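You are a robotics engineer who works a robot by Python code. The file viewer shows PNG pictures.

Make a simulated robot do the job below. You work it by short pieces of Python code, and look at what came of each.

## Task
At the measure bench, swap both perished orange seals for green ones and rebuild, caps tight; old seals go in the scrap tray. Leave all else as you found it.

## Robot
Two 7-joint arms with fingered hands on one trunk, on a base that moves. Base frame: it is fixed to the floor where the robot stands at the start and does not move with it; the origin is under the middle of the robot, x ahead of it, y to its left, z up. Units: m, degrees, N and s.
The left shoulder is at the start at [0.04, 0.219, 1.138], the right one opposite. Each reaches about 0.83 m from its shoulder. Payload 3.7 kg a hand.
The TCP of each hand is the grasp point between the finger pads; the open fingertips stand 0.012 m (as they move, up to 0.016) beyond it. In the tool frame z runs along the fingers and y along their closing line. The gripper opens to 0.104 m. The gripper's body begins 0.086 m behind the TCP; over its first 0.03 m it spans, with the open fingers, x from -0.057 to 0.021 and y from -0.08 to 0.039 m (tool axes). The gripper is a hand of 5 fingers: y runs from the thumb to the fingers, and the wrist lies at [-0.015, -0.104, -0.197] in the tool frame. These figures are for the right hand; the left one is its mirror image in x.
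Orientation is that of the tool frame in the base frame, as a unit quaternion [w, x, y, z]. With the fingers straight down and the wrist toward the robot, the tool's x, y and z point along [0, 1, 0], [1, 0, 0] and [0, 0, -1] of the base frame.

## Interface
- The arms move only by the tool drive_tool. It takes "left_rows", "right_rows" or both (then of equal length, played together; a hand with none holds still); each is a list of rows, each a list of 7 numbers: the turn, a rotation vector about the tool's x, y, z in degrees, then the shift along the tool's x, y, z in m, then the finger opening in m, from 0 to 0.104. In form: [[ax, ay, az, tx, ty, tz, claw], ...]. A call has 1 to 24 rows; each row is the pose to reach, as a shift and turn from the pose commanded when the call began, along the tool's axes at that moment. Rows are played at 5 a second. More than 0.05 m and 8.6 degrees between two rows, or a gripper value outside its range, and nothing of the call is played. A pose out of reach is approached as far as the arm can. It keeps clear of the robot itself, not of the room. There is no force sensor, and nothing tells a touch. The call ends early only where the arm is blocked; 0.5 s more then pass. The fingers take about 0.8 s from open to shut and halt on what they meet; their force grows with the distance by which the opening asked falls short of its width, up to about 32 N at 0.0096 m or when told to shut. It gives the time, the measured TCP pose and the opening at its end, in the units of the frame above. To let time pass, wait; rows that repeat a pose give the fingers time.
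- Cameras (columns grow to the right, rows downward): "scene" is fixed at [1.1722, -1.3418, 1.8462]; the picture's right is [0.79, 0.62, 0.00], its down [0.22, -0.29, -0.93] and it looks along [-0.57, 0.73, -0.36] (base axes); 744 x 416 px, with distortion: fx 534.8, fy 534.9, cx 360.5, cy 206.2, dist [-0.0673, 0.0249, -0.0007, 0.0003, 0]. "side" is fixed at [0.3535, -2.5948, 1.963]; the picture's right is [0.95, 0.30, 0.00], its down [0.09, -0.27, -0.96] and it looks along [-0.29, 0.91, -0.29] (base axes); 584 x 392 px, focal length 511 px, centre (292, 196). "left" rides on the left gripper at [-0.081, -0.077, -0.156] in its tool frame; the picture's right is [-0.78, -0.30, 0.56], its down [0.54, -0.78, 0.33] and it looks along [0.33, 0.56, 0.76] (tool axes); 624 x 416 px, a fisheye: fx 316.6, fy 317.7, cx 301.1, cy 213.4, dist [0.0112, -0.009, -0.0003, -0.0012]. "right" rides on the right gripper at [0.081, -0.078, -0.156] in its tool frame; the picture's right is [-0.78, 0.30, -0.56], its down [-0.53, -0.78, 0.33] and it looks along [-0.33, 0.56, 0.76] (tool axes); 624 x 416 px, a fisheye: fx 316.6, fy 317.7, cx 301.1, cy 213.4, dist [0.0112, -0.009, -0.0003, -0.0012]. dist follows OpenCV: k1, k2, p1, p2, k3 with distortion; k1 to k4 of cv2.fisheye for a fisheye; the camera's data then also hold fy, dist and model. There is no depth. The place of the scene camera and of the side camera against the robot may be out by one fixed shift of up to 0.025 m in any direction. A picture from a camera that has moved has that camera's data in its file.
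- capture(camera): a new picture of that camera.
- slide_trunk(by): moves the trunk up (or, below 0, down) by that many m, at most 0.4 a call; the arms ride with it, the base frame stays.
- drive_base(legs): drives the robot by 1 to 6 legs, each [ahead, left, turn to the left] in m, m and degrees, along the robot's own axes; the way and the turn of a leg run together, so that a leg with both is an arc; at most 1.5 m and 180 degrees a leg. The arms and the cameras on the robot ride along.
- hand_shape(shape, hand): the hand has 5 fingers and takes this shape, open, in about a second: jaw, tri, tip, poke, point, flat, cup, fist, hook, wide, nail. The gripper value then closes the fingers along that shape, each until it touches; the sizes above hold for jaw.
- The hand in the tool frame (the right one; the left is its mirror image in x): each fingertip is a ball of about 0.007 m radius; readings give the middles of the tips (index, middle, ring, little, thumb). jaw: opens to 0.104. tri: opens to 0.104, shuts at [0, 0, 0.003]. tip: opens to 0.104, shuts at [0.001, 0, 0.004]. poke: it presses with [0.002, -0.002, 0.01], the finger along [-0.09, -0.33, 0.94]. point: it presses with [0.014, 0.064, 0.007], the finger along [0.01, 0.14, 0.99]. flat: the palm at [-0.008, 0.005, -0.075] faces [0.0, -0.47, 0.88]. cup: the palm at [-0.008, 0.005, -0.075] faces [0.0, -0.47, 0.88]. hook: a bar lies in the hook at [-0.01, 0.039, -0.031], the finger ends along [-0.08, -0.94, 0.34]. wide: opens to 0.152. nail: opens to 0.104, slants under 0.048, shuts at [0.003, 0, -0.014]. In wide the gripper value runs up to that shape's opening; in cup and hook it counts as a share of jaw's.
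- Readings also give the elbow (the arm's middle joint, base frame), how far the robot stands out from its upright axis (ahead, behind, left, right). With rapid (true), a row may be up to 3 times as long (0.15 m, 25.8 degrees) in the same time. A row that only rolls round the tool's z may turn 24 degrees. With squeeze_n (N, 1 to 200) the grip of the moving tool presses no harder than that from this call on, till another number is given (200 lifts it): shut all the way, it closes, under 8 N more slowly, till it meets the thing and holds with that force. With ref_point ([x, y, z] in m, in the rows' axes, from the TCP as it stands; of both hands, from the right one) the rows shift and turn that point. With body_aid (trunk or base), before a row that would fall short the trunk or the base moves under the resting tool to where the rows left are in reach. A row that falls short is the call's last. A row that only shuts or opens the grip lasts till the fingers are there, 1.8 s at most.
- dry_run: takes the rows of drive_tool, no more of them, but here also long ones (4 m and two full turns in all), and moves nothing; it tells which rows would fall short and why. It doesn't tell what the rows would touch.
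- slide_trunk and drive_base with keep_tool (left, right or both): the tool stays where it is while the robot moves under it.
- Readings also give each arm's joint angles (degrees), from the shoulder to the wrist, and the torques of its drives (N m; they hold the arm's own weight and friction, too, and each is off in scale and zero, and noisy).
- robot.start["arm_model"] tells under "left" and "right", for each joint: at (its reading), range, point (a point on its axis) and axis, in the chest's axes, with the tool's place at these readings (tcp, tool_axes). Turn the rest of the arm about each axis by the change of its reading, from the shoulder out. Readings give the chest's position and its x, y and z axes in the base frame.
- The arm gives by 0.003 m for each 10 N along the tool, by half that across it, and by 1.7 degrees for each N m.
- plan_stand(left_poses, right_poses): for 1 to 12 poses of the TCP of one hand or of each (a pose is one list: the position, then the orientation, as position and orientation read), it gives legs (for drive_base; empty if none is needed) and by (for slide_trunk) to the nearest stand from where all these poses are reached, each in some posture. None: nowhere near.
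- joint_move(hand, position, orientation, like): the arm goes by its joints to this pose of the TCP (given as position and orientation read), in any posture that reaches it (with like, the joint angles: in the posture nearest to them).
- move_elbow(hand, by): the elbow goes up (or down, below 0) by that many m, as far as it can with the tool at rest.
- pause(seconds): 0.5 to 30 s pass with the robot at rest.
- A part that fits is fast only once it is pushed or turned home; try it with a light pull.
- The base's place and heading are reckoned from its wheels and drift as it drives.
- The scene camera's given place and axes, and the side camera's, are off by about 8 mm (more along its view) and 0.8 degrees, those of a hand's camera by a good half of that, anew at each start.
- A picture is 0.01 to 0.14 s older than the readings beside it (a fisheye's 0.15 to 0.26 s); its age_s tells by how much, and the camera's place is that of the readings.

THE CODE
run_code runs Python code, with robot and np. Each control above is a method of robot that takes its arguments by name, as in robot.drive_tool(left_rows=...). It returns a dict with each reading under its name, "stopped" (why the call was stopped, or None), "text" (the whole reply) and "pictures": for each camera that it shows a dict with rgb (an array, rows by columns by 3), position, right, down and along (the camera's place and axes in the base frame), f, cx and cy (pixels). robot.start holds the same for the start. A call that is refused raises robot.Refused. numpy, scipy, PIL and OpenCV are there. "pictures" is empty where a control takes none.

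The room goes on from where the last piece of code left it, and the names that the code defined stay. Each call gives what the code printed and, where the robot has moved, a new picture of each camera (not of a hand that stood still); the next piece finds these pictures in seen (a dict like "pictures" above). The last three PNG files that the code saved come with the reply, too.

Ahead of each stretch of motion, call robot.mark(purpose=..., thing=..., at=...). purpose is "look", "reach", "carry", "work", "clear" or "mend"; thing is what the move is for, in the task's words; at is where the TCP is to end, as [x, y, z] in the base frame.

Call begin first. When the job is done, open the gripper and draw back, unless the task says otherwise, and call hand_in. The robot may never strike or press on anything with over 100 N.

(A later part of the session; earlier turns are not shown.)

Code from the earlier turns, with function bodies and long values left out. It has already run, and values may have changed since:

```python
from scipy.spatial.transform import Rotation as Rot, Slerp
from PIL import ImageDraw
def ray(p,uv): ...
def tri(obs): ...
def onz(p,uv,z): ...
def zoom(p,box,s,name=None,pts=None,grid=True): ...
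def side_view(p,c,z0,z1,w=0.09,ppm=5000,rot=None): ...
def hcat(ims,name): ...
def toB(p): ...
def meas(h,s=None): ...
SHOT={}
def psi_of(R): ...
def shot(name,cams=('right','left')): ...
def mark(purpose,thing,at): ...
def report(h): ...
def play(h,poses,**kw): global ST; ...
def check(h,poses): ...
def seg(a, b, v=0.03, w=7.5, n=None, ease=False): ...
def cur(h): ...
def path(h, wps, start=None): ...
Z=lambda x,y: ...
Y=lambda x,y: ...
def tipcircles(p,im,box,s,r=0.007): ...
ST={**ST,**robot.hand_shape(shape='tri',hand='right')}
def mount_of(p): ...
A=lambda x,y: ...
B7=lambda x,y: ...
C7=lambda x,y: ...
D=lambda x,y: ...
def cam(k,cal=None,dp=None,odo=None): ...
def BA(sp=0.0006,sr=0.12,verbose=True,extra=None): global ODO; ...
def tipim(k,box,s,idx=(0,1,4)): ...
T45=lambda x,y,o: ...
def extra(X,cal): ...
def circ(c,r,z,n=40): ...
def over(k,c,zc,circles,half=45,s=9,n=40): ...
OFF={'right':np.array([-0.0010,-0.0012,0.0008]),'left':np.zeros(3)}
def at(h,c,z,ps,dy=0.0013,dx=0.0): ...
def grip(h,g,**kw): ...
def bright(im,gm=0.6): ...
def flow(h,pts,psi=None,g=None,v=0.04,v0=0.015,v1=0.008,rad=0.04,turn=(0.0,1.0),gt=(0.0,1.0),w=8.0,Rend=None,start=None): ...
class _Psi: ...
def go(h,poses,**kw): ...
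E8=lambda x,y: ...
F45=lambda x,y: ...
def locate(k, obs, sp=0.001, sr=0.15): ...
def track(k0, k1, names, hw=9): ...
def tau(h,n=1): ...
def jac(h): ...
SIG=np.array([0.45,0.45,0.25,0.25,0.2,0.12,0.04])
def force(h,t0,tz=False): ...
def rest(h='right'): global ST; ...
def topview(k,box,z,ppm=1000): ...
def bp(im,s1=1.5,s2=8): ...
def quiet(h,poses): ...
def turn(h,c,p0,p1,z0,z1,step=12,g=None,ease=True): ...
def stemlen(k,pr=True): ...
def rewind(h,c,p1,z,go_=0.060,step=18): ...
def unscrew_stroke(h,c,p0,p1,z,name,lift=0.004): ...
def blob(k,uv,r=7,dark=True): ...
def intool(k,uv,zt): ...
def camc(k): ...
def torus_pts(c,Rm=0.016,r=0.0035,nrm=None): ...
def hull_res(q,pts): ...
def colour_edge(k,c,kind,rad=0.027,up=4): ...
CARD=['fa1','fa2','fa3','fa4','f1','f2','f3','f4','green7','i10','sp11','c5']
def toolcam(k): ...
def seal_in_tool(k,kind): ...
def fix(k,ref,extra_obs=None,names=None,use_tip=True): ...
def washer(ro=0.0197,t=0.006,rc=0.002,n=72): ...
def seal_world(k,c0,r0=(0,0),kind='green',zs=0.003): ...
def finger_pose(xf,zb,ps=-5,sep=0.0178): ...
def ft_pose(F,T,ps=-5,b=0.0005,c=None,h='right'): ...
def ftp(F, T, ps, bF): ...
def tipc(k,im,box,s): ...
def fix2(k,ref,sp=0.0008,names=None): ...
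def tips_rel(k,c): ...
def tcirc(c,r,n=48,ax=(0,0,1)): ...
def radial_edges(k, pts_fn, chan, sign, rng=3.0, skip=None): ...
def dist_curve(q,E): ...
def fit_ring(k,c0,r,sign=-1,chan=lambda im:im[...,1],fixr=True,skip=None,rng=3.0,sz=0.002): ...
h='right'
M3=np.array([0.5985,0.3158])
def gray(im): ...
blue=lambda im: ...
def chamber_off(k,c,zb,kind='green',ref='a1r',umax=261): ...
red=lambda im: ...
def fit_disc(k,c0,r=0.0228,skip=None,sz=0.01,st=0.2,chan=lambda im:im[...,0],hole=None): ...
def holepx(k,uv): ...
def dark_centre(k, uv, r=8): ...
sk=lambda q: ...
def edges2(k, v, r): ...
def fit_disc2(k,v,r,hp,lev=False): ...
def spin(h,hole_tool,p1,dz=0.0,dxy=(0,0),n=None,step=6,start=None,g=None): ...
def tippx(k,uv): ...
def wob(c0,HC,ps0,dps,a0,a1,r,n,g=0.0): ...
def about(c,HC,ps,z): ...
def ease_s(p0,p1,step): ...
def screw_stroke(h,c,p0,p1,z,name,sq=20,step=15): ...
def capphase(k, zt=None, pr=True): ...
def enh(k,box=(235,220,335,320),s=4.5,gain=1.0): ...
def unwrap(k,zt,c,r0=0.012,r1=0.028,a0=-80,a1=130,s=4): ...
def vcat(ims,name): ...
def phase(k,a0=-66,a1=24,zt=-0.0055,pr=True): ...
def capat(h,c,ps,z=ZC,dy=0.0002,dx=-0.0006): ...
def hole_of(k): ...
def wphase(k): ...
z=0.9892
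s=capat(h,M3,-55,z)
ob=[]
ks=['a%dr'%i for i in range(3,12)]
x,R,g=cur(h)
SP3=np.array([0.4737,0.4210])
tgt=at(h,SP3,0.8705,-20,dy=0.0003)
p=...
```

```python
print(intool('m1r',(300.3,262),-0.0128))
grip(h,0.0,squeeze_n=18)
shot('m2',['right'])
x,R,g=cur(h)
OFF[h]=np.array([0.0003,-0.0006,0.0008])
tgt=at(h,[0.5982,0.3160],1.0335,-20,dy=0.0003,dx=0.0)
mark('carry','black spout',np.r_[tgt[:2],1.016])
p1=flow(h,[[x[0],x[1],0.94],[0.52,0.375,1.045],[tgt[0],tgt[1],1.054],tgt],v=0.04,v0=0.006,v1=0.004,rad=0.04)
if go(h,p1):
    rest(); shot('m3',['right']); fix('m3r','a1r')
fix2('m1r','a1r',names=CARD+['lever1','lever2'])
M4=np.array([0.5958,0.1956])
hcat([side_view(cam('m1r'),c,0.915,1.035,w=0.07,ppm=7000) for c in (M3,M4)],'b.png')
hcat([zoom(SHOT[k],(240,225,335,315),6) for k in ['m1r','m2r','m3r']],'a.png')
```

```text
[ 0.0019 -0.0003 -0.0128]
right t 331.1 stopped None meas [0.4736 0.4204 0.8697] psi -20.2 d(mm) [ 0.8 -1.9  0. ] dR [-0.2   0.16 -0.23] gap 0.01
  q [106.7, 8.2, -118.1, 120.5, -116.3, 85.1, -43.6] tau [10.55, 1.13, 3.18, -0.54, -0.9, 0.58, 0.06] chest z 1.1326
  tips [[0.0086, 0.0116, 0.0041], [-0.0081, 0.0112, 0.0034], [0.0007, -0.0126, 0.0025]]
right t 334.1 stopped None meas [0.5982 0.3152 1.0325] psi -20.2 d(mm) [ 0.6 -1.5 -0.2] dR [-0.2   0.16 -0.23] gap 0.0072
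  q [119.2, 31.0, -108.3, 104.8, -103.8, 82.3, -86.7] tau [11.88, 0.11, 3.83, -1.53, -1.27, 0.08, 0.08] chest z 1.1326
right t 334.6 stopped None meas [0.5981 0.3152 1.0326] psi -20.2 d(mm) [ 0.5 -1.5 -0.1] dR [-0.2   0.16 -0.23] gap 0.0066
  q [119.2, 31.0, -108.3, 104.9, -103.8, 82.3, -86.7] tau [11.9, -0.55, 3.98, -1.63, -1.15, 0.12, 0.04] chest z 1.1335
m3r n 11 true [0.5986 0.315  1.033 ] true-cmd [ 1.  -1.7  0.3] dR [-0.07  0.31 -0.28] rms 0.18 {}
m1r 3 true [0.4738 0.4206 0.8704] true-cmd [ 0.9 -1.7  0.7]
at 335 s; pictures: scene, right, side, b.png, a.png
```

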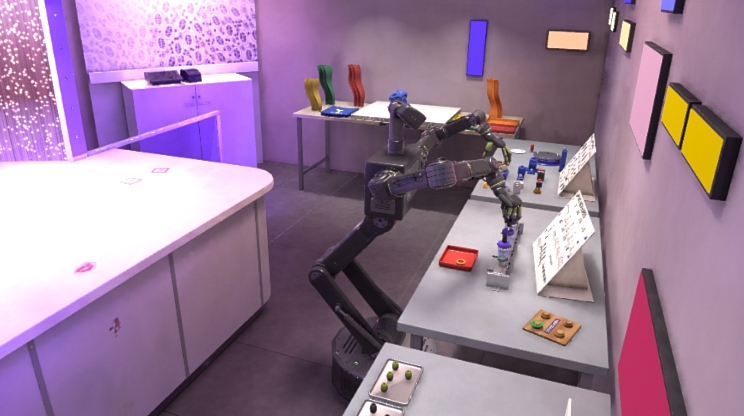

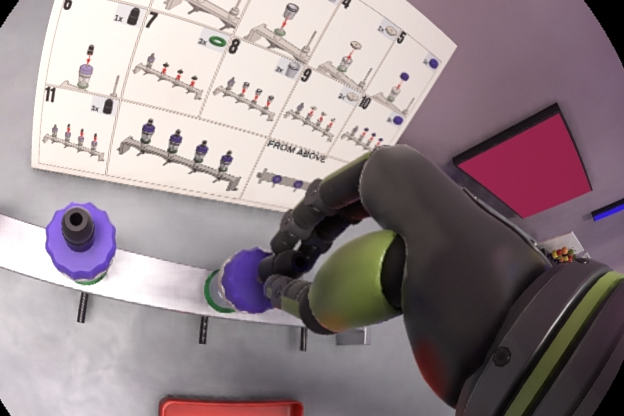

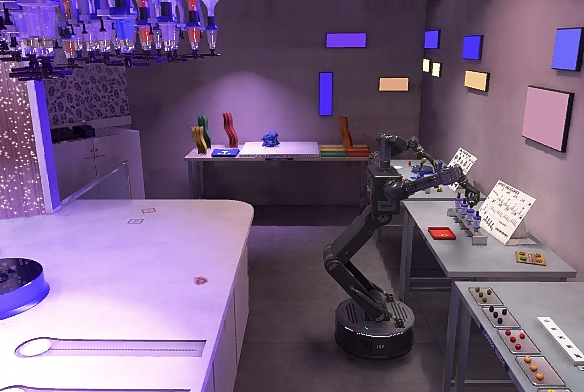

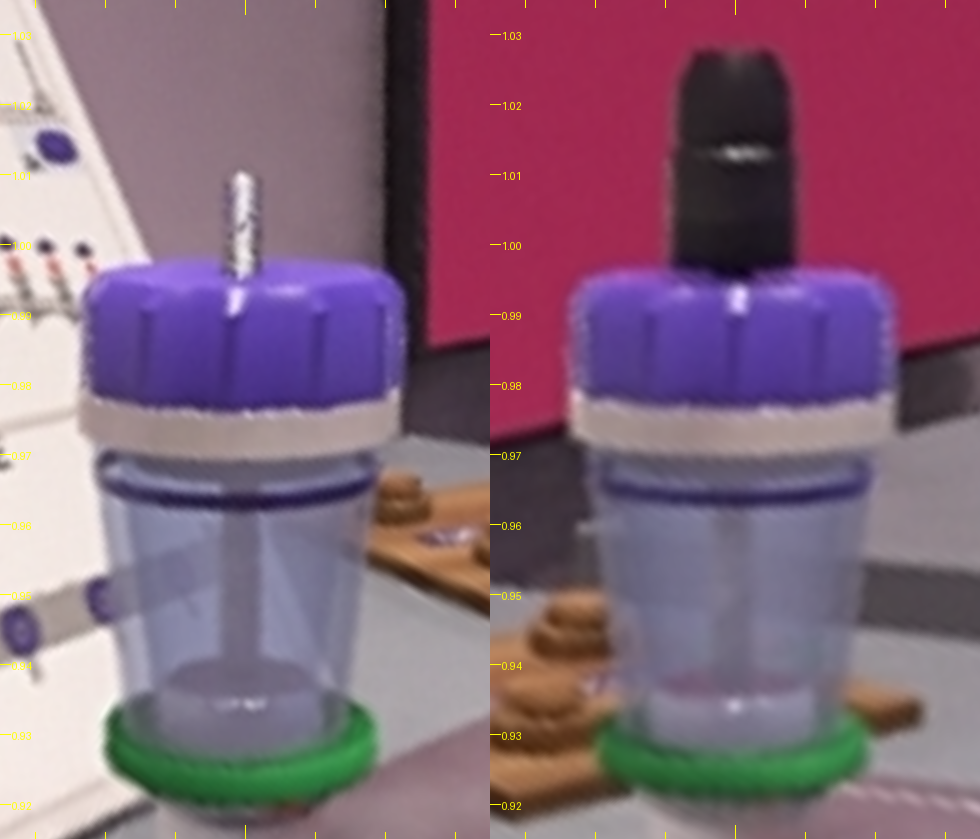

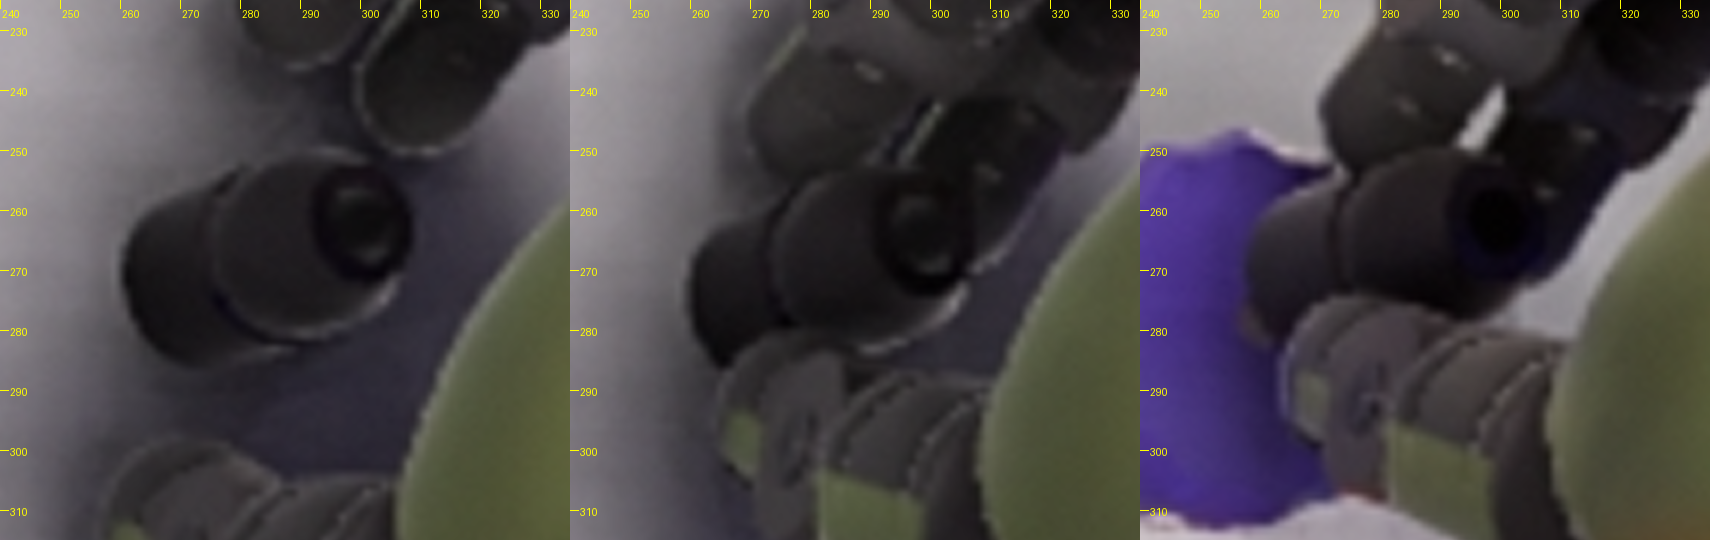

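```python
def spout_fit(k,zb,top_uv,chan=blue,skip=None,c0=(0.002,0.0),r=0.009):
    vb,E=fit_ring(k,[c0[0],c0[1],zb],r,sign=+1,chan=chan,fixr=True,sz=0.00001,rng=3,skip=skip)
    top=intool(k,top_uv,zb-0.0326); ax=vb[:3]-top; ax/=np.linalg.norm(ax)
    print('  top',(top*1000).round(2),'foot',(vb[:3]*1000).round(2),'lean deg',np.degrees(ax[:2]).round(1)); return vb[:3],top,E
f1,t1,E1=spout_fit('m1r',0.0200,(300.3,261.9),skip=lambda q:q[0]>274)
tp=blob('m3r',(299.8,261.5),r=7); print(tp)
f3,t3,E3=spout_fit('m3r',0.0200,(299.8,261.6),skip=lambda q:q[0]>270 or q[1]>274,c0=(0.004,-0.001))
x_,R_=cam('m3r')['tool']; print('foot world',x_+R_@f3,'top',x_+R_@t3)
def br(k,g=2.2):
    p=toolcam(k); p['rgb']=(np.clip(p['rgb']/255.*g,0,1)**0.8*255).astype(np.uint8); return p
hcat([zoom(br(k),(245,240,320,300),11,pts=np.r_[tcirc(f,0.009,36),tcirc(t,0.0055,24)]) for k,f,t in [('m1r',f1,t1),('m3r',f3,t3)]],'a.png')
print(ST['right_fingertips'])
```

```text
m1r ring [ 1.5   0.53 20.    9.  ] n 37 res 0.19
  top [  1.86  -0.13 -12.6 ] foot [ 1.5   0.53 20.  ] lean deg [-0.6  1.2]
[299.5968 261.5124]
m3r ring [ 3.15 -0.26 20.    9.  ] n 21 res 0.28
  top [  2.22  -0.14 -12.6 ] foot [ 3.15 -0.26 20.  ] lean deg [ 1.6 -0.2]
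foot world [0.5993 0.3181 1.013 ] top [0.5993 0.3172 1.0456]
[[0.0097, 0.013, 0.0037], [-0.0083, 0.0102, 0.0037], [-0.0248, -0.0037, -0.0661], [-0.038, -0.0052, -0.0712], [0.0014, -0.0134, 0.0027]]
at 335 s; pictures: a.png
```

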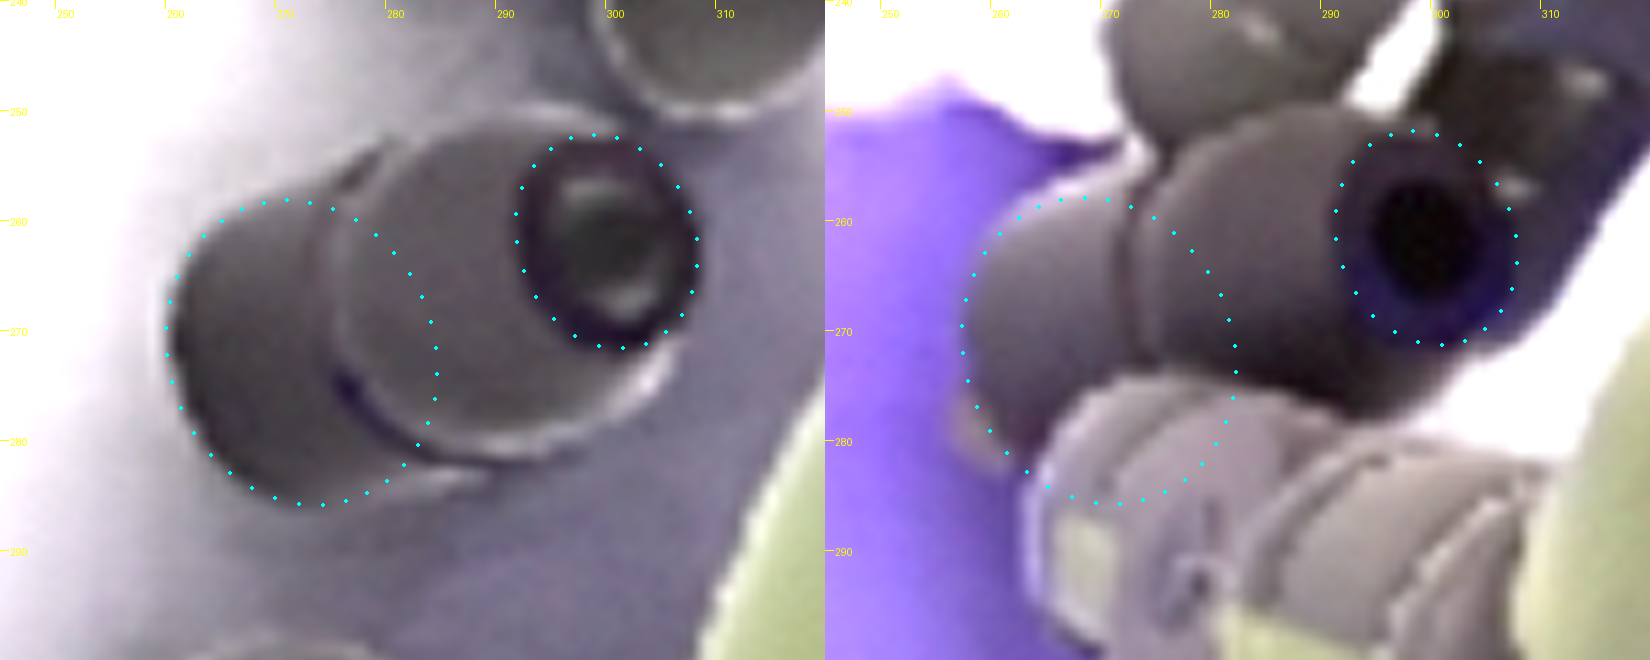

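```python
x,R,g=cur(h)
t=x+[-0.0011,-0.0020,-0.0022]
play(h,seg((x,R,g),(t,R,g),n=2))
rest(); shot('m4',['right']); x_,R_=fix('m4r','a1r')
f4,t4,E=spout_fit('m4r',0.0200,blob('m4r',(299.6,261.5),r=7),skip=lambda q:q[0]>270 or q[1]>274,c0=(0.003,-0.0003))
print('foot world',x_+R_@f4)
zoom(br('m4r',1.6),(235,240,320,300),11,'a.png',pts=np.r_[tcirc(f4,0.009,36),tcirc(R_.T@(np.array([0.5982,0.3159,0.996])-x_),0.003,14)])
```

```text
right t 335.3 stopped None meas [0.5967 0.3138 1.0306] psi -20.2 d(mm) [ 0.2 -0.9  0.1] dR [-0.2   0.16 -0.23] gap 0.0066
  q [119.1, 31.4, -108.5, 105.5, -104.1, 82.3, -86.3] tau [12.16, -0.04, 4.04, -1.59, -1.08, 0.18, -0.02] chest z 1.1335
right t 335.8 stopped None meas [0.5967 0.3137 1.0309] psi -20.2 d(mm) [ 0.1 -1.   0.4] dR [-0.2   0.16 -0.23] gap 0.0071
  q [119.2, 31.4, -108.5, 105.5, -104.0, 82.3, -86.4] tau [12.22, 0.16, 3.89, -1.44, -1.22, 0.17, 0.07] chest z 1.1335
m4r n 11 true [0.5967 0.3137 1.0311] true-cmd [ 0.2 -1.   0.6] dR [-0.09  0.34 -0.28] rms 0.18 {}
m4r ring [ 2.7  -1.24 20.    9.  ] n 19 res 0.21
  top [  2.2   -0.22 -12.6 ] foot [ 2.7  -1.24 20.  ] lean deg [ 0.9 -1.8]
foot world [0.5963 0.3166 1.0111]
at 336 s; pictures: scene, side, a.png
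```

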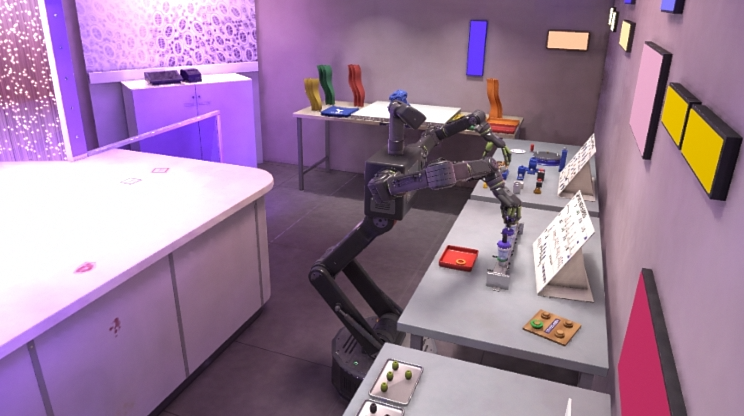

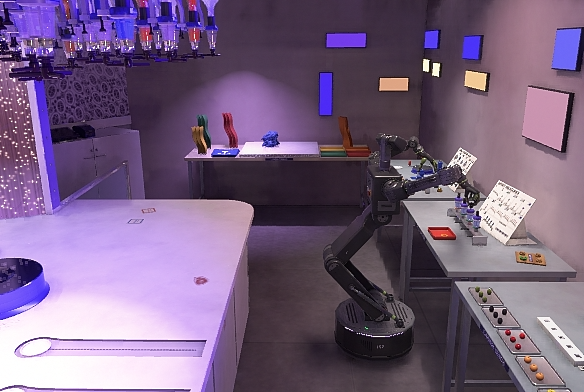

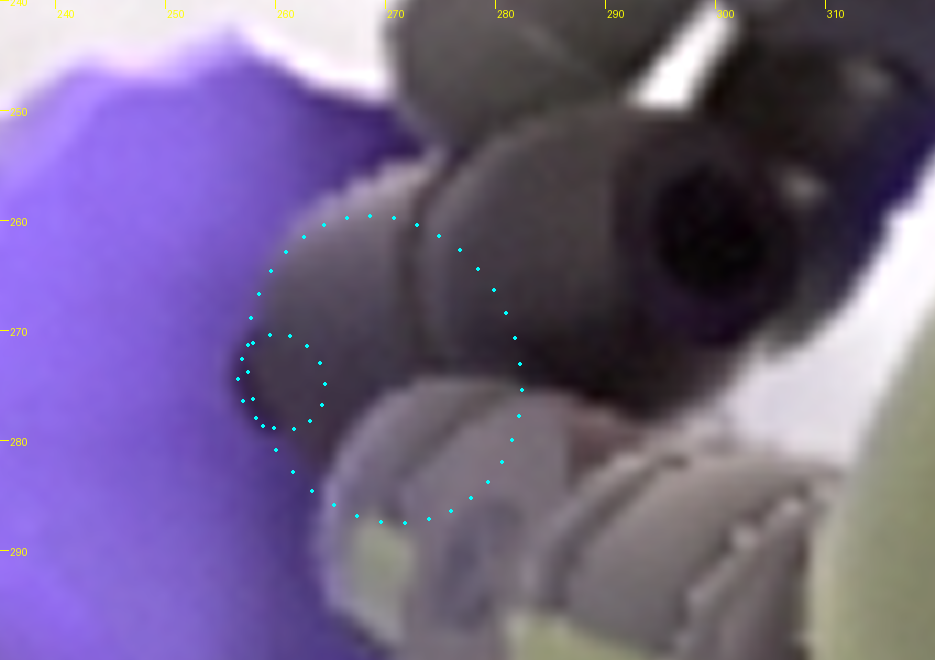

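```python
purp=lambda im:(im[...,2]-im[...,1])
ims=[]
for k,sk in [('m3r',lambda q:q[0]>268 or q[1]>274),('m4r',lambda q:q[0]>268 or 270<q[1]<279 or q[1]>284)]:
    f,t_,E=spout_fit(k,0.0200,blob(k,(299.6,261.5),r=7),chan=purp,skip=sk,c0=(0.003,-0.0003))
    x_,R_=cam(k)['tool']; print('foot world',x_+R_@f)
    im=zoom(br(k,1.3),(248,246,300,292),15,pts=tcirc(f,0.009,36)); d=ImageDraw.Draw(im)
    for e in E: d.point(((e[0]-248)*15,(e[1]-246)*15),fill='red'); d.ellipse([(e[0]-248)*15-2,(e[1]-246)*15-2,(e[0]-248)*15+2,(e[1]-246)*15+2],fill='red')
    ims.append(im)
hcat(ims,'a.png')
```

```text
m3r ring [ 3.49  0.6  20.    9.  ] n 20 res 0.20
  top [  2.35  -0.15 -12.6 ] foot [ 3.49  0.6  20.  ] lean deg [2.  1.3]
foot world [0.6003 0.3181 1.013 ]
m4r ring [ 2.84  0.05 20.    9.  ] n 19 res 0.18
  top [  2.2   -0.22 -12.6 ] foot [ 2.84  0.05 20.  ] lean deg [1.1 0.5]
foot world [0.5976 0.3163 1.0111]
at 336 s; pictures: a.png
```

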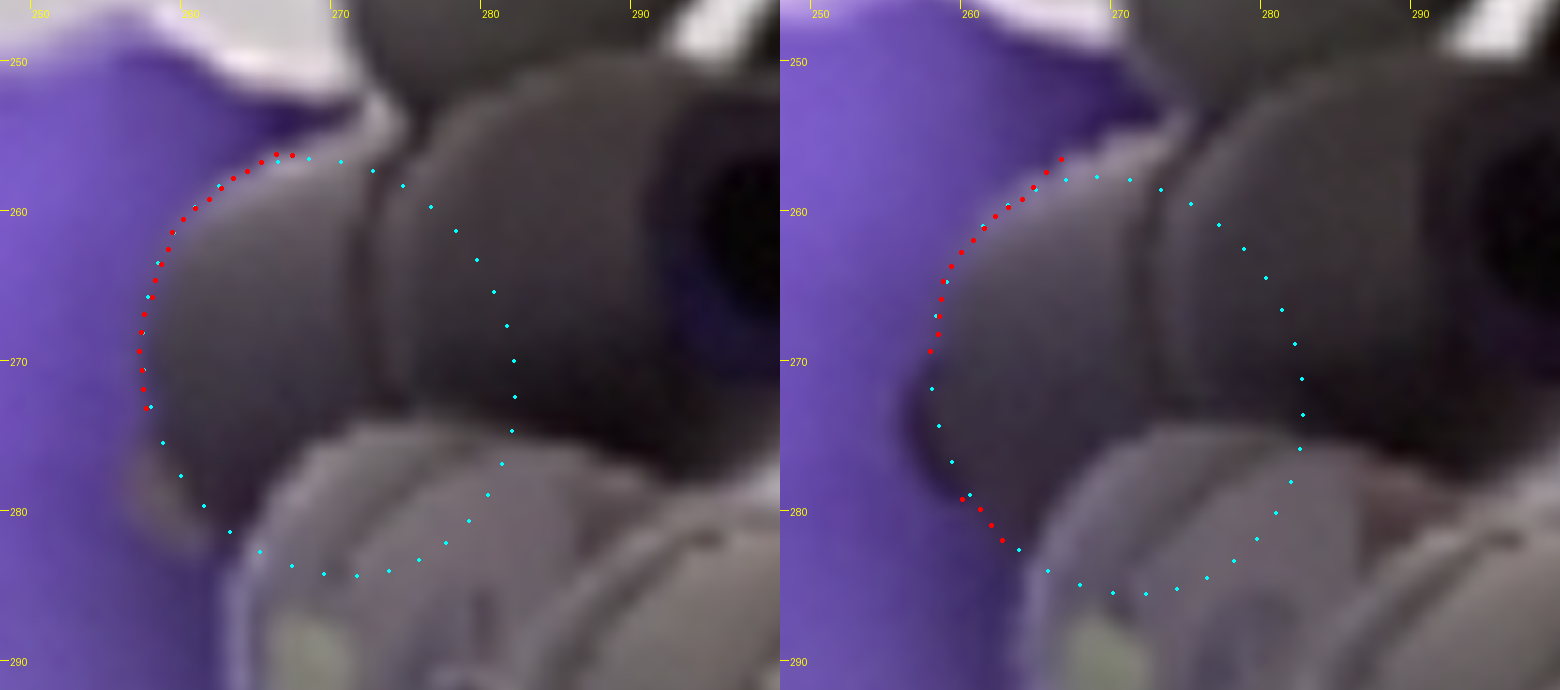

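```python
HS=np.array([0.0030,0.0001])
x,R,g=cur(h); t0=tau(h)
a=(x+[0.0006,-0.0001,-0.001],R,g)
p=[a]+spin(h,HS,-10,dz=-0.0035,n=5,start=a)
play(h,p)
rest(); shot('m5',['right']); x_,R_=fix('m5r','a1r')
f,t_,E=spout_fit('m5r',0.0200,blob('m5r',(299.6,261.5),r=7),chan=purp,skip=lambda q:q[0]>268 or 270<q[1]<279 or q[1]>284,c0=(0.003,-0.0003)); print('foot world',x_+R_@f)
zoom(br('m5r',1.6),(235,240,320,300),11,'a.png',pts=np.r_[tcirc(f,0.009,36),tcirc(R_.T@(np.array([0.5982,0.3159,0.996])-x_),0.003,14)])
```

```text
right t 337.5 stopped None meas [0.5964 0.3106 1.0261] psi -10.0 d(mm) [-1.2 -3.8  0.1] dR [-0.28  0.24 -0.01] gap 0.0043
  q [118.1, 35.1, -107.9, 107.3, -105.5, 76.6, -96.1] tau [11.1, -2.14, 4.27, -1.81, -1.19, -0.42, 0.12] chest z 1.1323
right t 338.0 stopped None meas [0.5963 0.3112 1.0261] psi -10.0 d(mm) [-1.3 -3.2  0.1] dR [-0.28  0.24 -0.01] gap 0.0045
  q [118.1, 35.0, -107.9, 107.3, -105.5, 76.6, -96.1] tau [11.58, -1.62, 4.19, -1.77, -1.39, -0.44, 0.14] chest z 1.1323
m5r n 10 true [0.5967 0.3117 1.0271] true-cmd [-0.9 -2.8  1.1] dR [-0.17  0.32 -0.14] rms 0.19 {}
m5r ring [ 5.56  0.92 20.    9.  ] n 24 res 0.13
  top [ -0.07  -1.04 -12.6 ] foot [ 5.56  0.92 20.  ] lean deg [9.7 3.4]
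foot world [0.5985 0.3169 1.007 ]
at 338 s; pictures: scene, right, side, a.png
```

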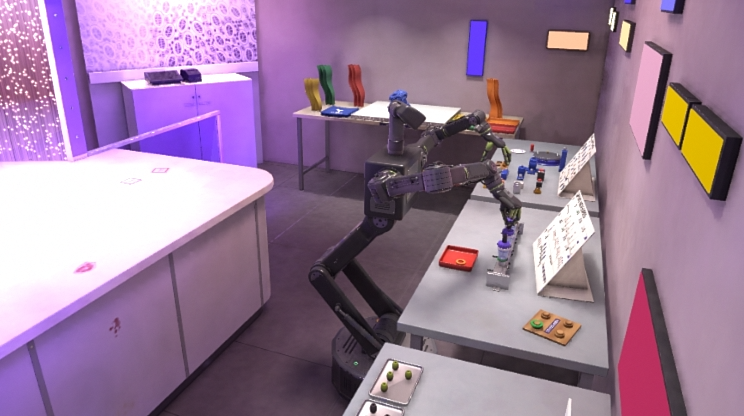

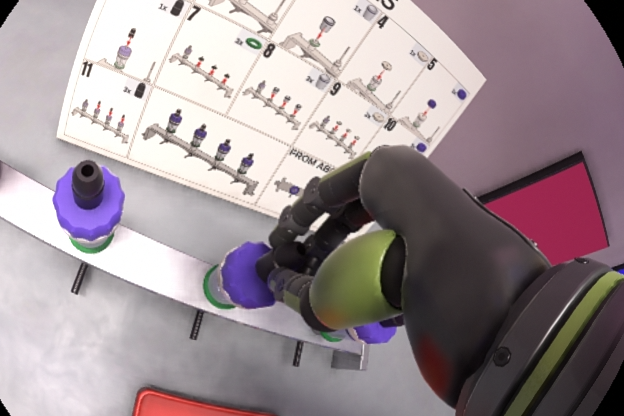

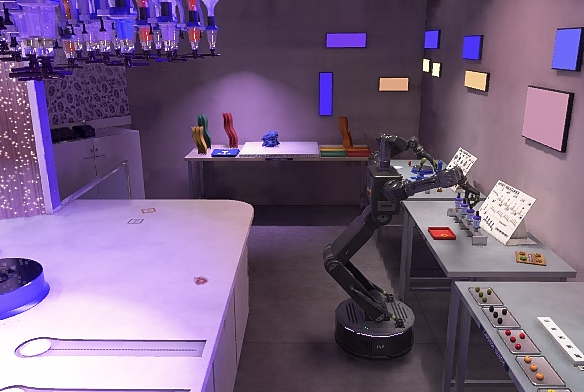

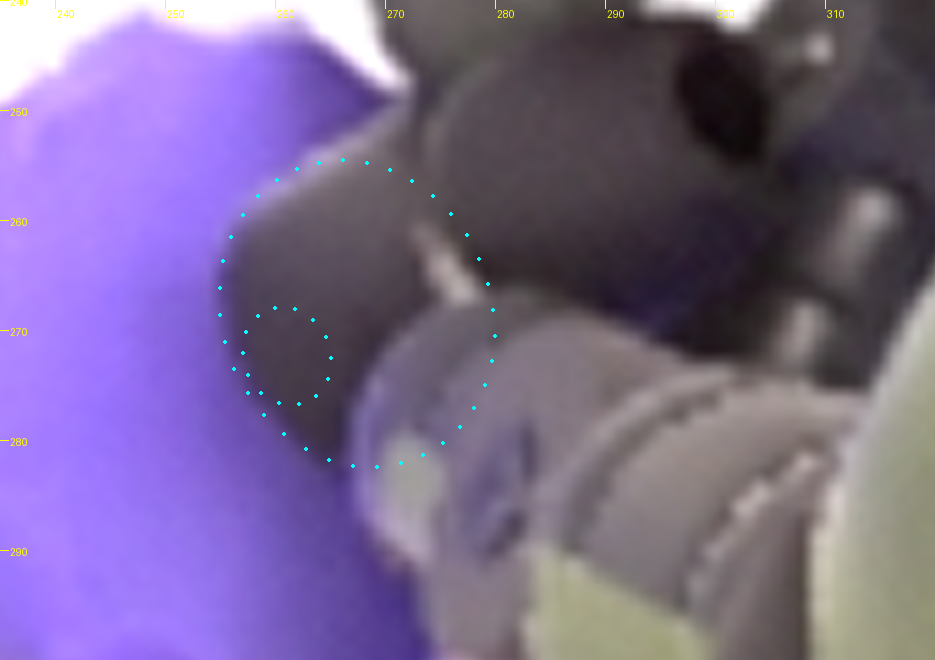

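```python
print(ST['right_fingertips'])
k='m5r'
tp=blob(k,(301,249),r=7); print(tp)
for zt in (-0.0126,-0.011,-0.014):
    T=intool(k,tp,zt); print(T, x_+R_@T)
print('stem tip in tool',R_.T@(np.array([0.5982,0.3159,1.0095])-x_))
J=jac(h); w=np.linalg.lstsq(-J[:3].T/SIG[:,None],(tau(h)-t0)/SIG,rcond=None)[0]; print('force',w.round(2))
hcat([zoom(br(kk,1.7),(235,215,335,315),8) for kk in ('m4r','m5r')],'a.png')
```

```text
[[0.0112, 0.0152, 0.0054], [-0.0109, -0.0004, 0.0003], [-0.0248, -0.0037, -0.0661], [-0.038, -0.0052, -0.0712], [0.0018, -0.0076, 0.0018]]
[301.0109 249.6002]
[ 0.004   0.0068 -0.0126] [0.6042 0.3144 1.0396]
[ 0.0032  0.0077 -0.011 ] [0.6049 0.3135 1.038 ]
[ 0.0047  0.0059 -0.014 ] [0.6035 0.3152 1.041 ]
stem tip in tool [0.0045 0.0008 0.0175]
force [-2.49 -2.6   1.53]
at 338 s; pictures: a.png
```

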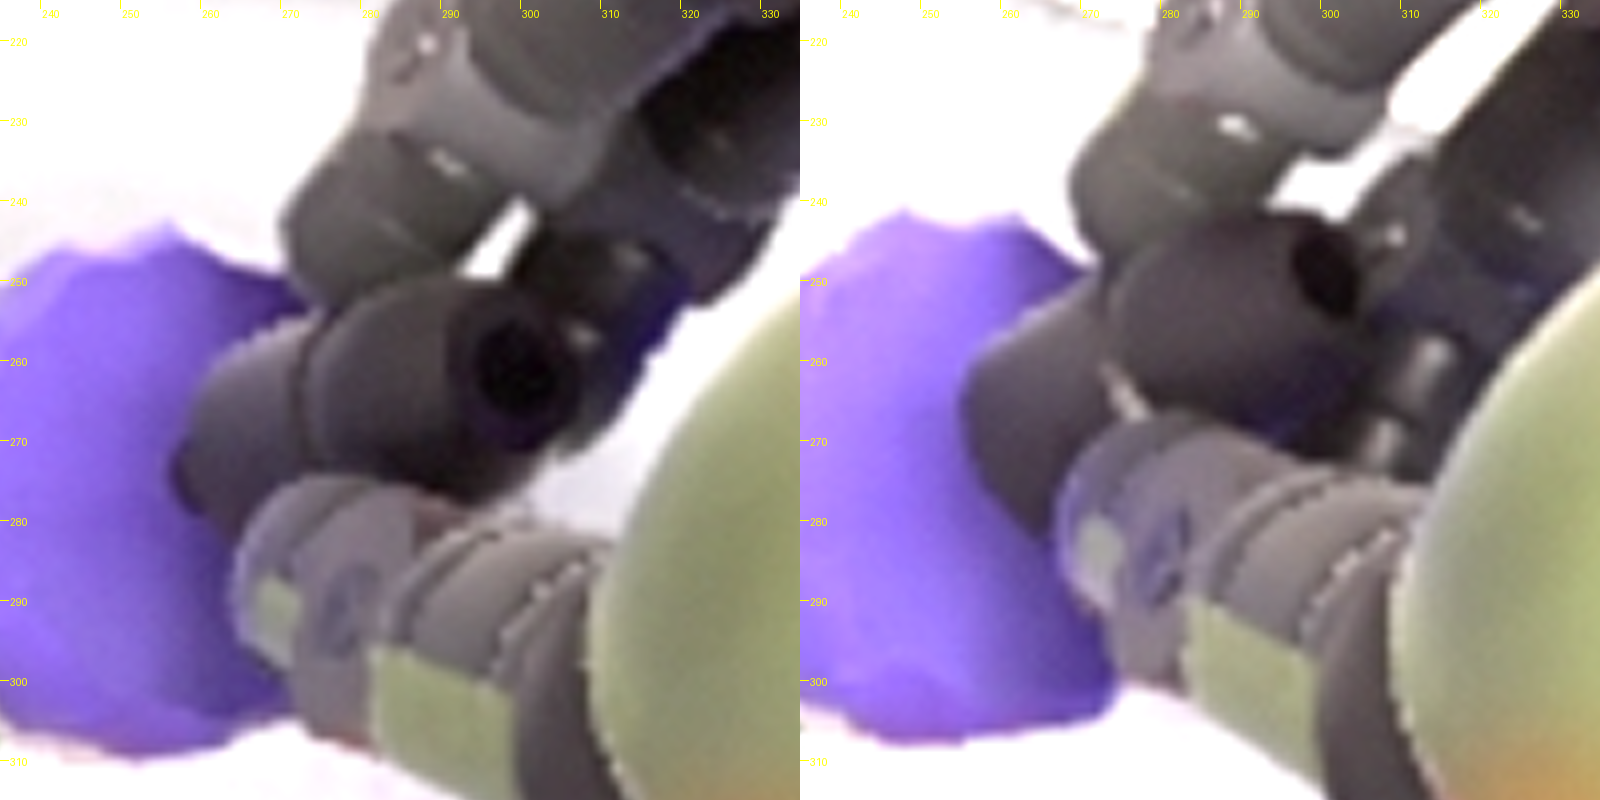

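```python
mark('mend','black spout',np.r_[M3,1.022])
x,R,g=cur(h)
u=np.array([0.0052-0.0040,0.0010-0.0068,0.0326]); u/=np.linalg.norm(u)
uw=R@u; axis=np.cross(uw,[0,0,-1.]); ang=np.arcsin(np.linalg.norm(axis)); axis/=np.linalg.norm(axis); print(np.degrees(ang),axis)
piv=np.array([0.0045,0.0008,0.0175]); P0=x+R@piv
p=[]
for t in np.arange(1,6)/5:
    Rn=Rot.from_rotvec(axis*ang*t).as_matrix()@R
    p.append((P0+np.array([-0.0009,-0.0016,-0.0015])*t-Rn@piv,Rn,0.0))
if go(h,p,squeeze_n=12):
    rest(); shot('m6',['right']); x_,R_=fix2('m6r','a1r')
    print(ST['right_fingertips']); print('stem tip in tool',R_.T@(np.array([0.5982,0.3159,1.0095])-x_))
    zoom(br('m6r',1.7),(225,215,335,315),9,'a.png',pts=(np.r_[circ([0.5982,0.3159],0.003,1.0095,12),circ([0.5982,0.3159],0.003,1.038,12),circ([0.5982,0.3159],0.003,0.996,12)]-x_)@R_)
```

```text
10.297300062970946 [-0.3696 -0.9292 -0.    ]
right t 339.5 stopped None meas [0.5934 0.3132 1.0245] psi -9.8 d(mm) [-0.5 -0.8  0.3] dR [0.13 0.12 0.02] gap 0.0067
  q [119.9, 34.4, -111.5, 115.6, -117.4, 78.0, -85.6] tau [11.63, -1.05, 3.75, -1.69, -1.81, 0.26, 0.11] chest z 1.1316
right t 340.0 stopped None meas [0.5932 0.3135 1.0245] psi -9.8 d(mm) [-0.6 -0.5  0.3] dR [0.13 0.12 0.02] gap 0.0076
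  q [120.0, 34.3, -111.5, 115.6, -117.4, 78.0, -85.6] tau [11.09, -0.83, 3.86, -1.91, -1.71, 0.26, 0.04] chest z 1.1316
m6r 7 true [0.5931 0.3126 1.0247] true-cmd [-0.7 -1.4  0.5]
[[0.0098, 0.0158, 0.0045], [-0.0109, -0.0004, 0.0003], [-0.0248, -0.0037, -0.0661], [-0.038, -0.0052, -0.0712], [0.0025, -0.0083, 0.0022]]
stem tip in tool [0.0047 0.0018 0.0156]
at 340 s; pictures: scene, right, side, a.png
```

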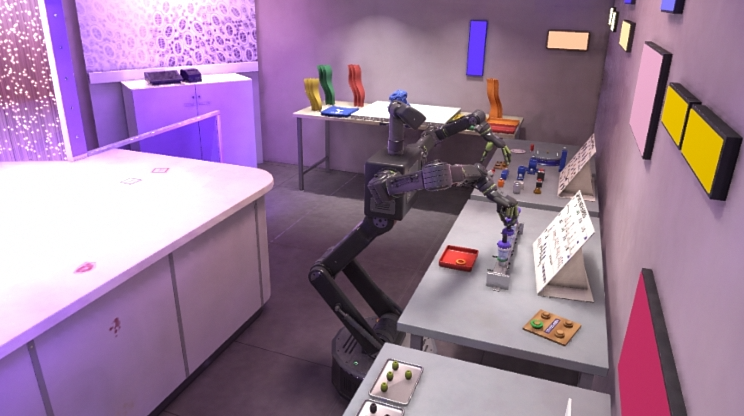

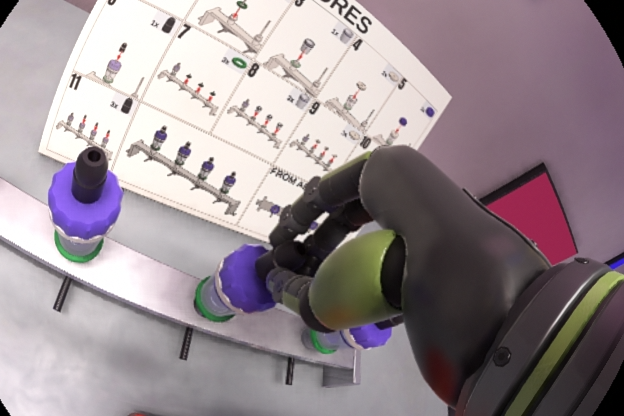

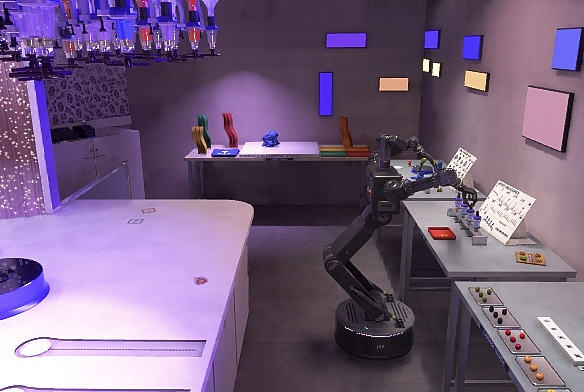

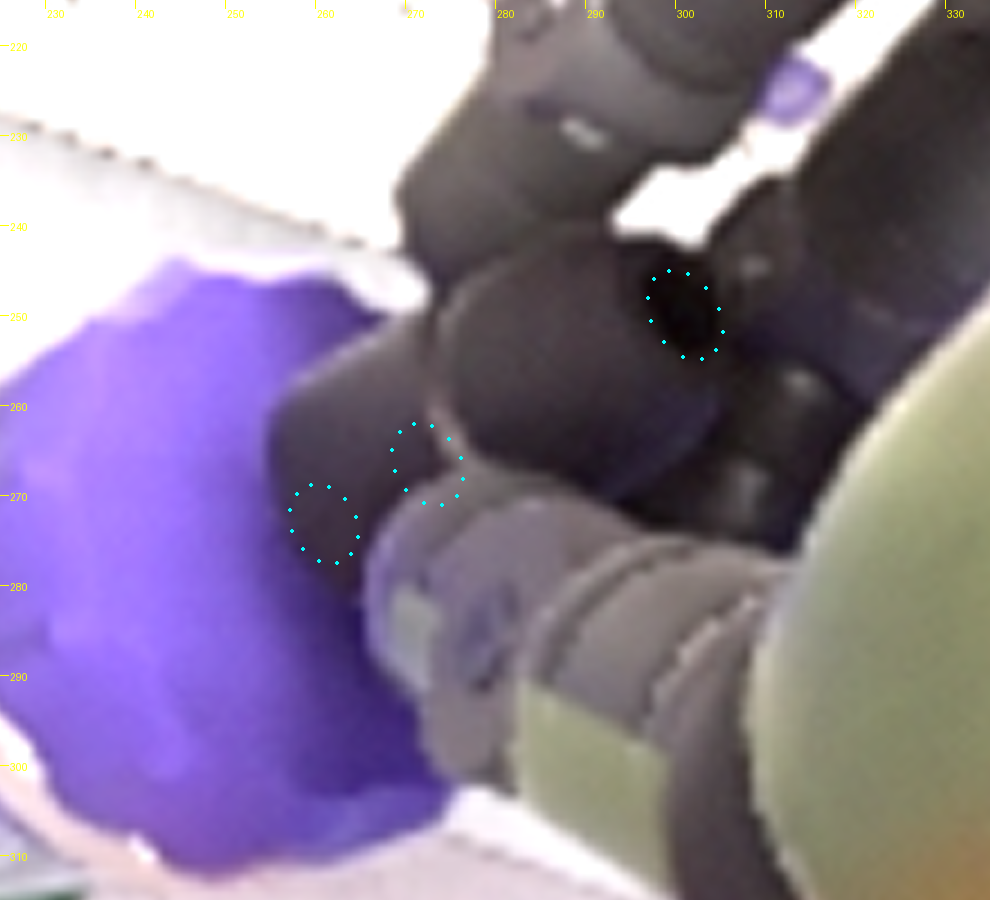

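```python
mark('work','black spout',np.r_[cur(h)[0][:2],1.012])
def spout_top(k,c,uv):
    # height at which the top hole's ray passes the stem's axis
    p=cam(k); q=blob(k,uv,r=7); d=ray(p,q); o=p['position']; s=((np.array(c)-o[:2])@d[:2])/(d[:2]@d[:2]); X=o+s*d
    print(k,'hole px',q.round(1),'top z %.4f'%X[2],'miss mm %.1f'%(1000*np.linalg.norm(X[:2]-c))); return X[2]
ST3=np.array([0.5982,0.3159])
x,R,g=cur(h); t0=tau(h)
play(h,seg((x,R,g),(x+[0,0,-0.011],R,g),n=6))
rest(); shot('m7',['right']); x_,R_=fix2('m7r','a1r'); spout_top('m7r',ST3,(301,249.5)); print('force',force(h,t0))
zoom(br('m7r',1.7),(225,215,335,315),9,'a.png')
```

```text
right t 341.3 stopped None meas [0.5928 0.3134 1.0189] psi -9.7 d(mm) [-1.  -0.6  5.7] dR [ 0.1  -0.3   0.12] gap 0.0054
  q [119.1, 34.5, -112.0, 116.2, -118.9, 77.7, -84.6] tau [8.79, 0.5, 2.19, -1.48, -0.67, 0.52, -0.03] chest z 1.1328
right t 341.8 stopped None meas [0.5928 0.3135 1.0189] psi -9.6 d(mm) [-1.  -0.5  5.7] dR [ 0.15 -0.39  0.29] gap 0.0048
  q [119.1, 34.5, -112.0, 116.3, -119.0, 77.7, -84.6] tau [8.93, 0.46, 2.12, -1.55, -0.64, 0.62, -0.07] chest z 1.1327
m7r 7 true [0.5923 0.3129 1.0182] true-cmd [-1.5 -1.1  4.9]
m7r hole px [301.5 250.4] top z 1.0307 miss mm 0.7
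force [1.07 2.01 3.98]
at 342 s; pictures: scene, right, side, a.png
```

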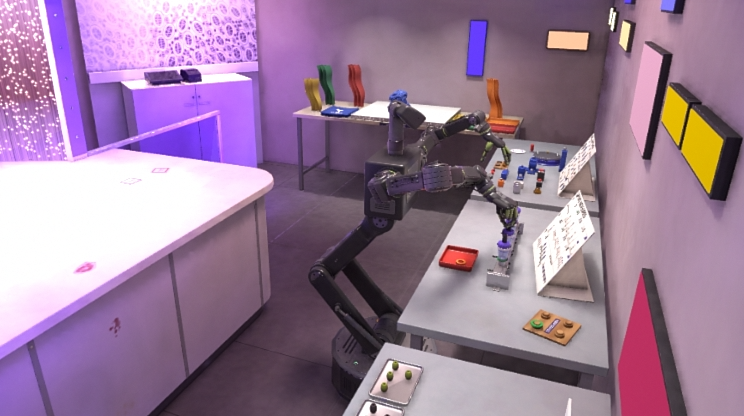

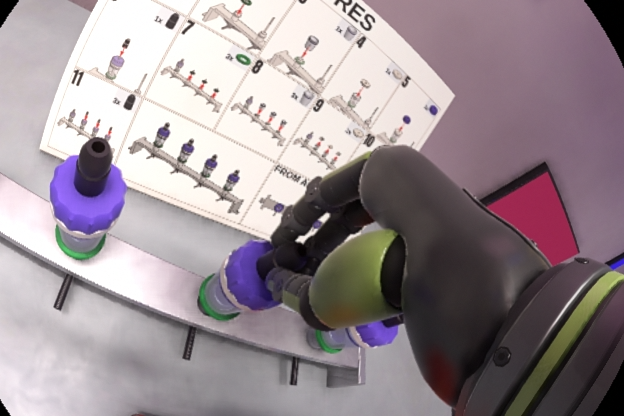

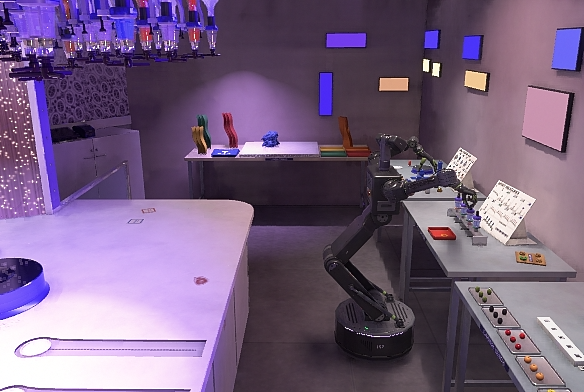

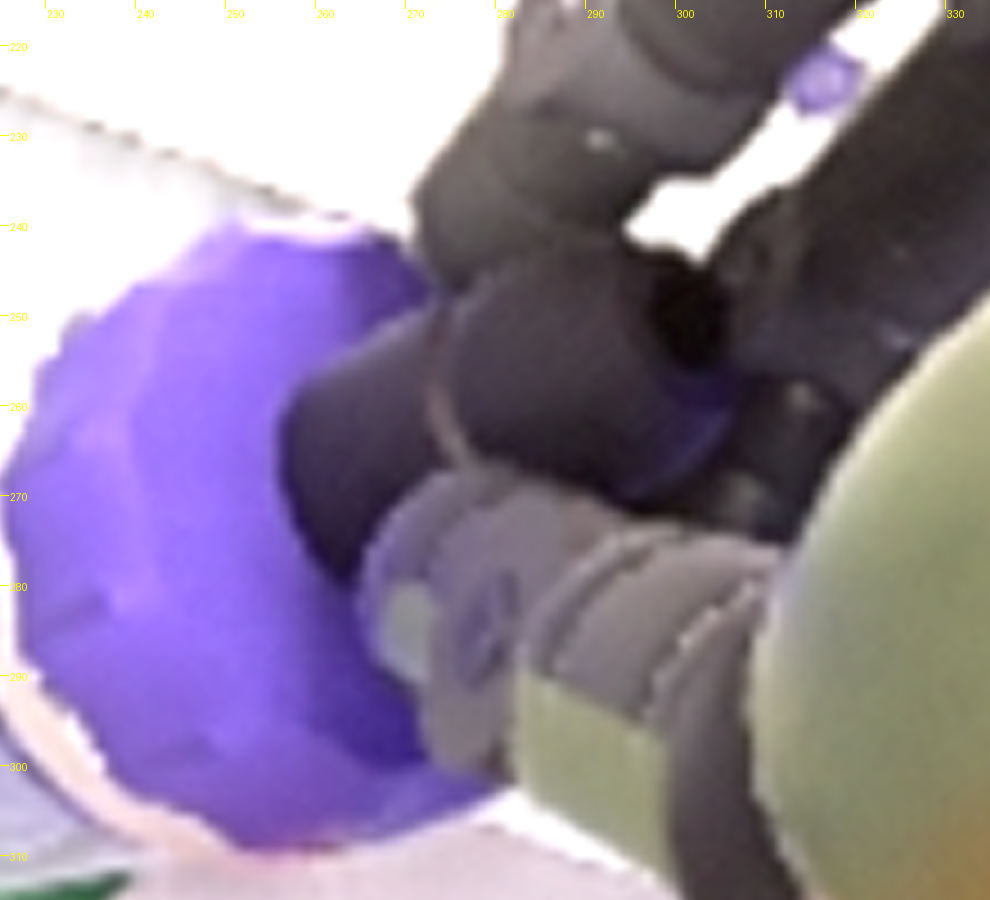

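```python
x,R,g=cur(h)
play(h,seg((x,R,g),(x+[-0.0005,0,-0.007],R,g),n=4),squeeze_n=18)
rest(); shot('m8',['right']); x_,R_=fix2('m8r','a1r'); zt=spout_top('m8r',ST3,(301.5,250)); print('force',force(h,t0),ST['right_fingertips'])
zoom(br('m8r',1.7),(225,215,335,315),9,'a.png')
```

```text
right t 342.9 stopped None meas [0.5927 0.3129 1.0154] psi -9.9 d(mm) [-0.6 -1.1  9.2] dR [ 0.15 -0.81 -0.02] gap 0.0059
  q [118.7, 34.4, -112.1, 116.5, -119.8, 77.8, -83.8] tau [5.1, -0.73, 0.18, -0.55, 0.96, 0.35, -0.14] chest z 1.1329
right t 343.4 stopped None meas [0.5927 0.3131 1.0154] psi -9.9 d(mm) [-0.6 -0.9  9.2] dR [ 0.15 -0.81 -0.02] gap 0.0064
  q [118.7, 34.4, -112.1, 116.5, -119.9, 77.7, -83.8] tau [5.31, -0.27, 0.29, -0.75, 0.99, 0.41, -0.18] chest z 1.1329
m8r 7 true [0.592  0.3137 1.0153] true-cmd [-1.3 -0.3  9.1]
m8r hole px [303.4 249.4] top z 1.0289 miss mm 0.5
force [ 2.2   1.5  10.67] [[0.0118, 0.0151, 0.0033], [-0.01, 0.0001, -0.0014], [-0.0248, -0.0037, -0.0661], [-0.038, -0.0052, -0.0712], [0.0023, -0.0084, 0.0016]]
at 343 s; pictures: scene, side, a.png
```

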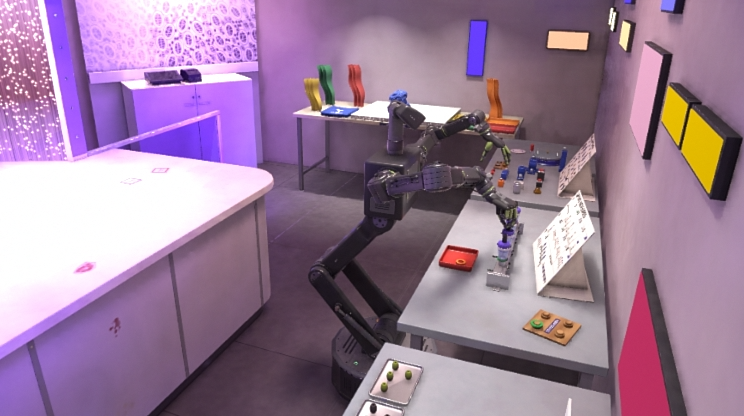

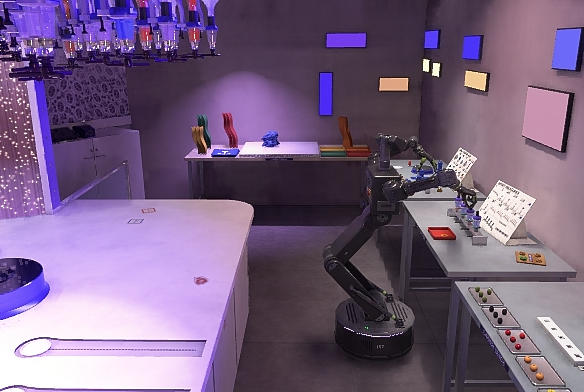

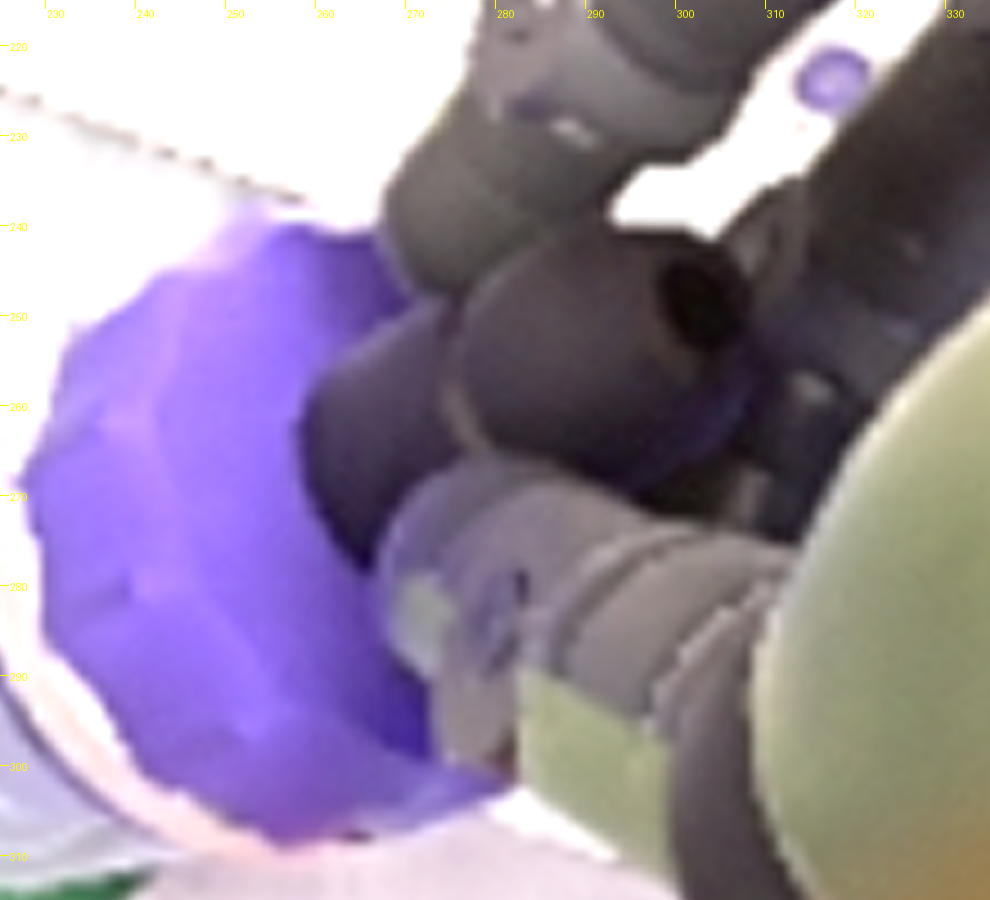

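```python
ims=[]
for k in ['m7r','m8r']:
    x_,R_=cam(k)['tool']; p=cam(k); p['rgb']=br(k,1.5)['rgb']
    # local anchor: the seal
    im=SHOT[k]['rgb']
    pts=np.r_[circ(ST3,0.009,0.9958,30),circ(ST3,0.003,1.0276,12),circ(ST3,0.0225,0.979,48),circ(ST3,0.0194,0.927,48),circ(ST3,0.0195,0.9958,36)]
    ims.append(zoom(p,(190,225,320,330),7,pts=pts))
hcat(ims,'a.png')
k='a3r'; fix(k,'a1r'); p=cam(k); p['rgb']=br(k,2.2)['rgb']
zoom(p,(205,225,335,330),7,'b.png',pts=pts)
spout_top('a3r',ST3,(304,261))
```

```text
a3r n 5 true [0.5972 0.3177 1.0151] true-cmd [-2.4 -0.6 -0.1] dR [0.04 0.45 0.19] rms 0.15 {}
a3r hole px [304.  260.6] top z 1.0280 miss mm 0.4
at 343 s; pictures: a.png, b.png
```

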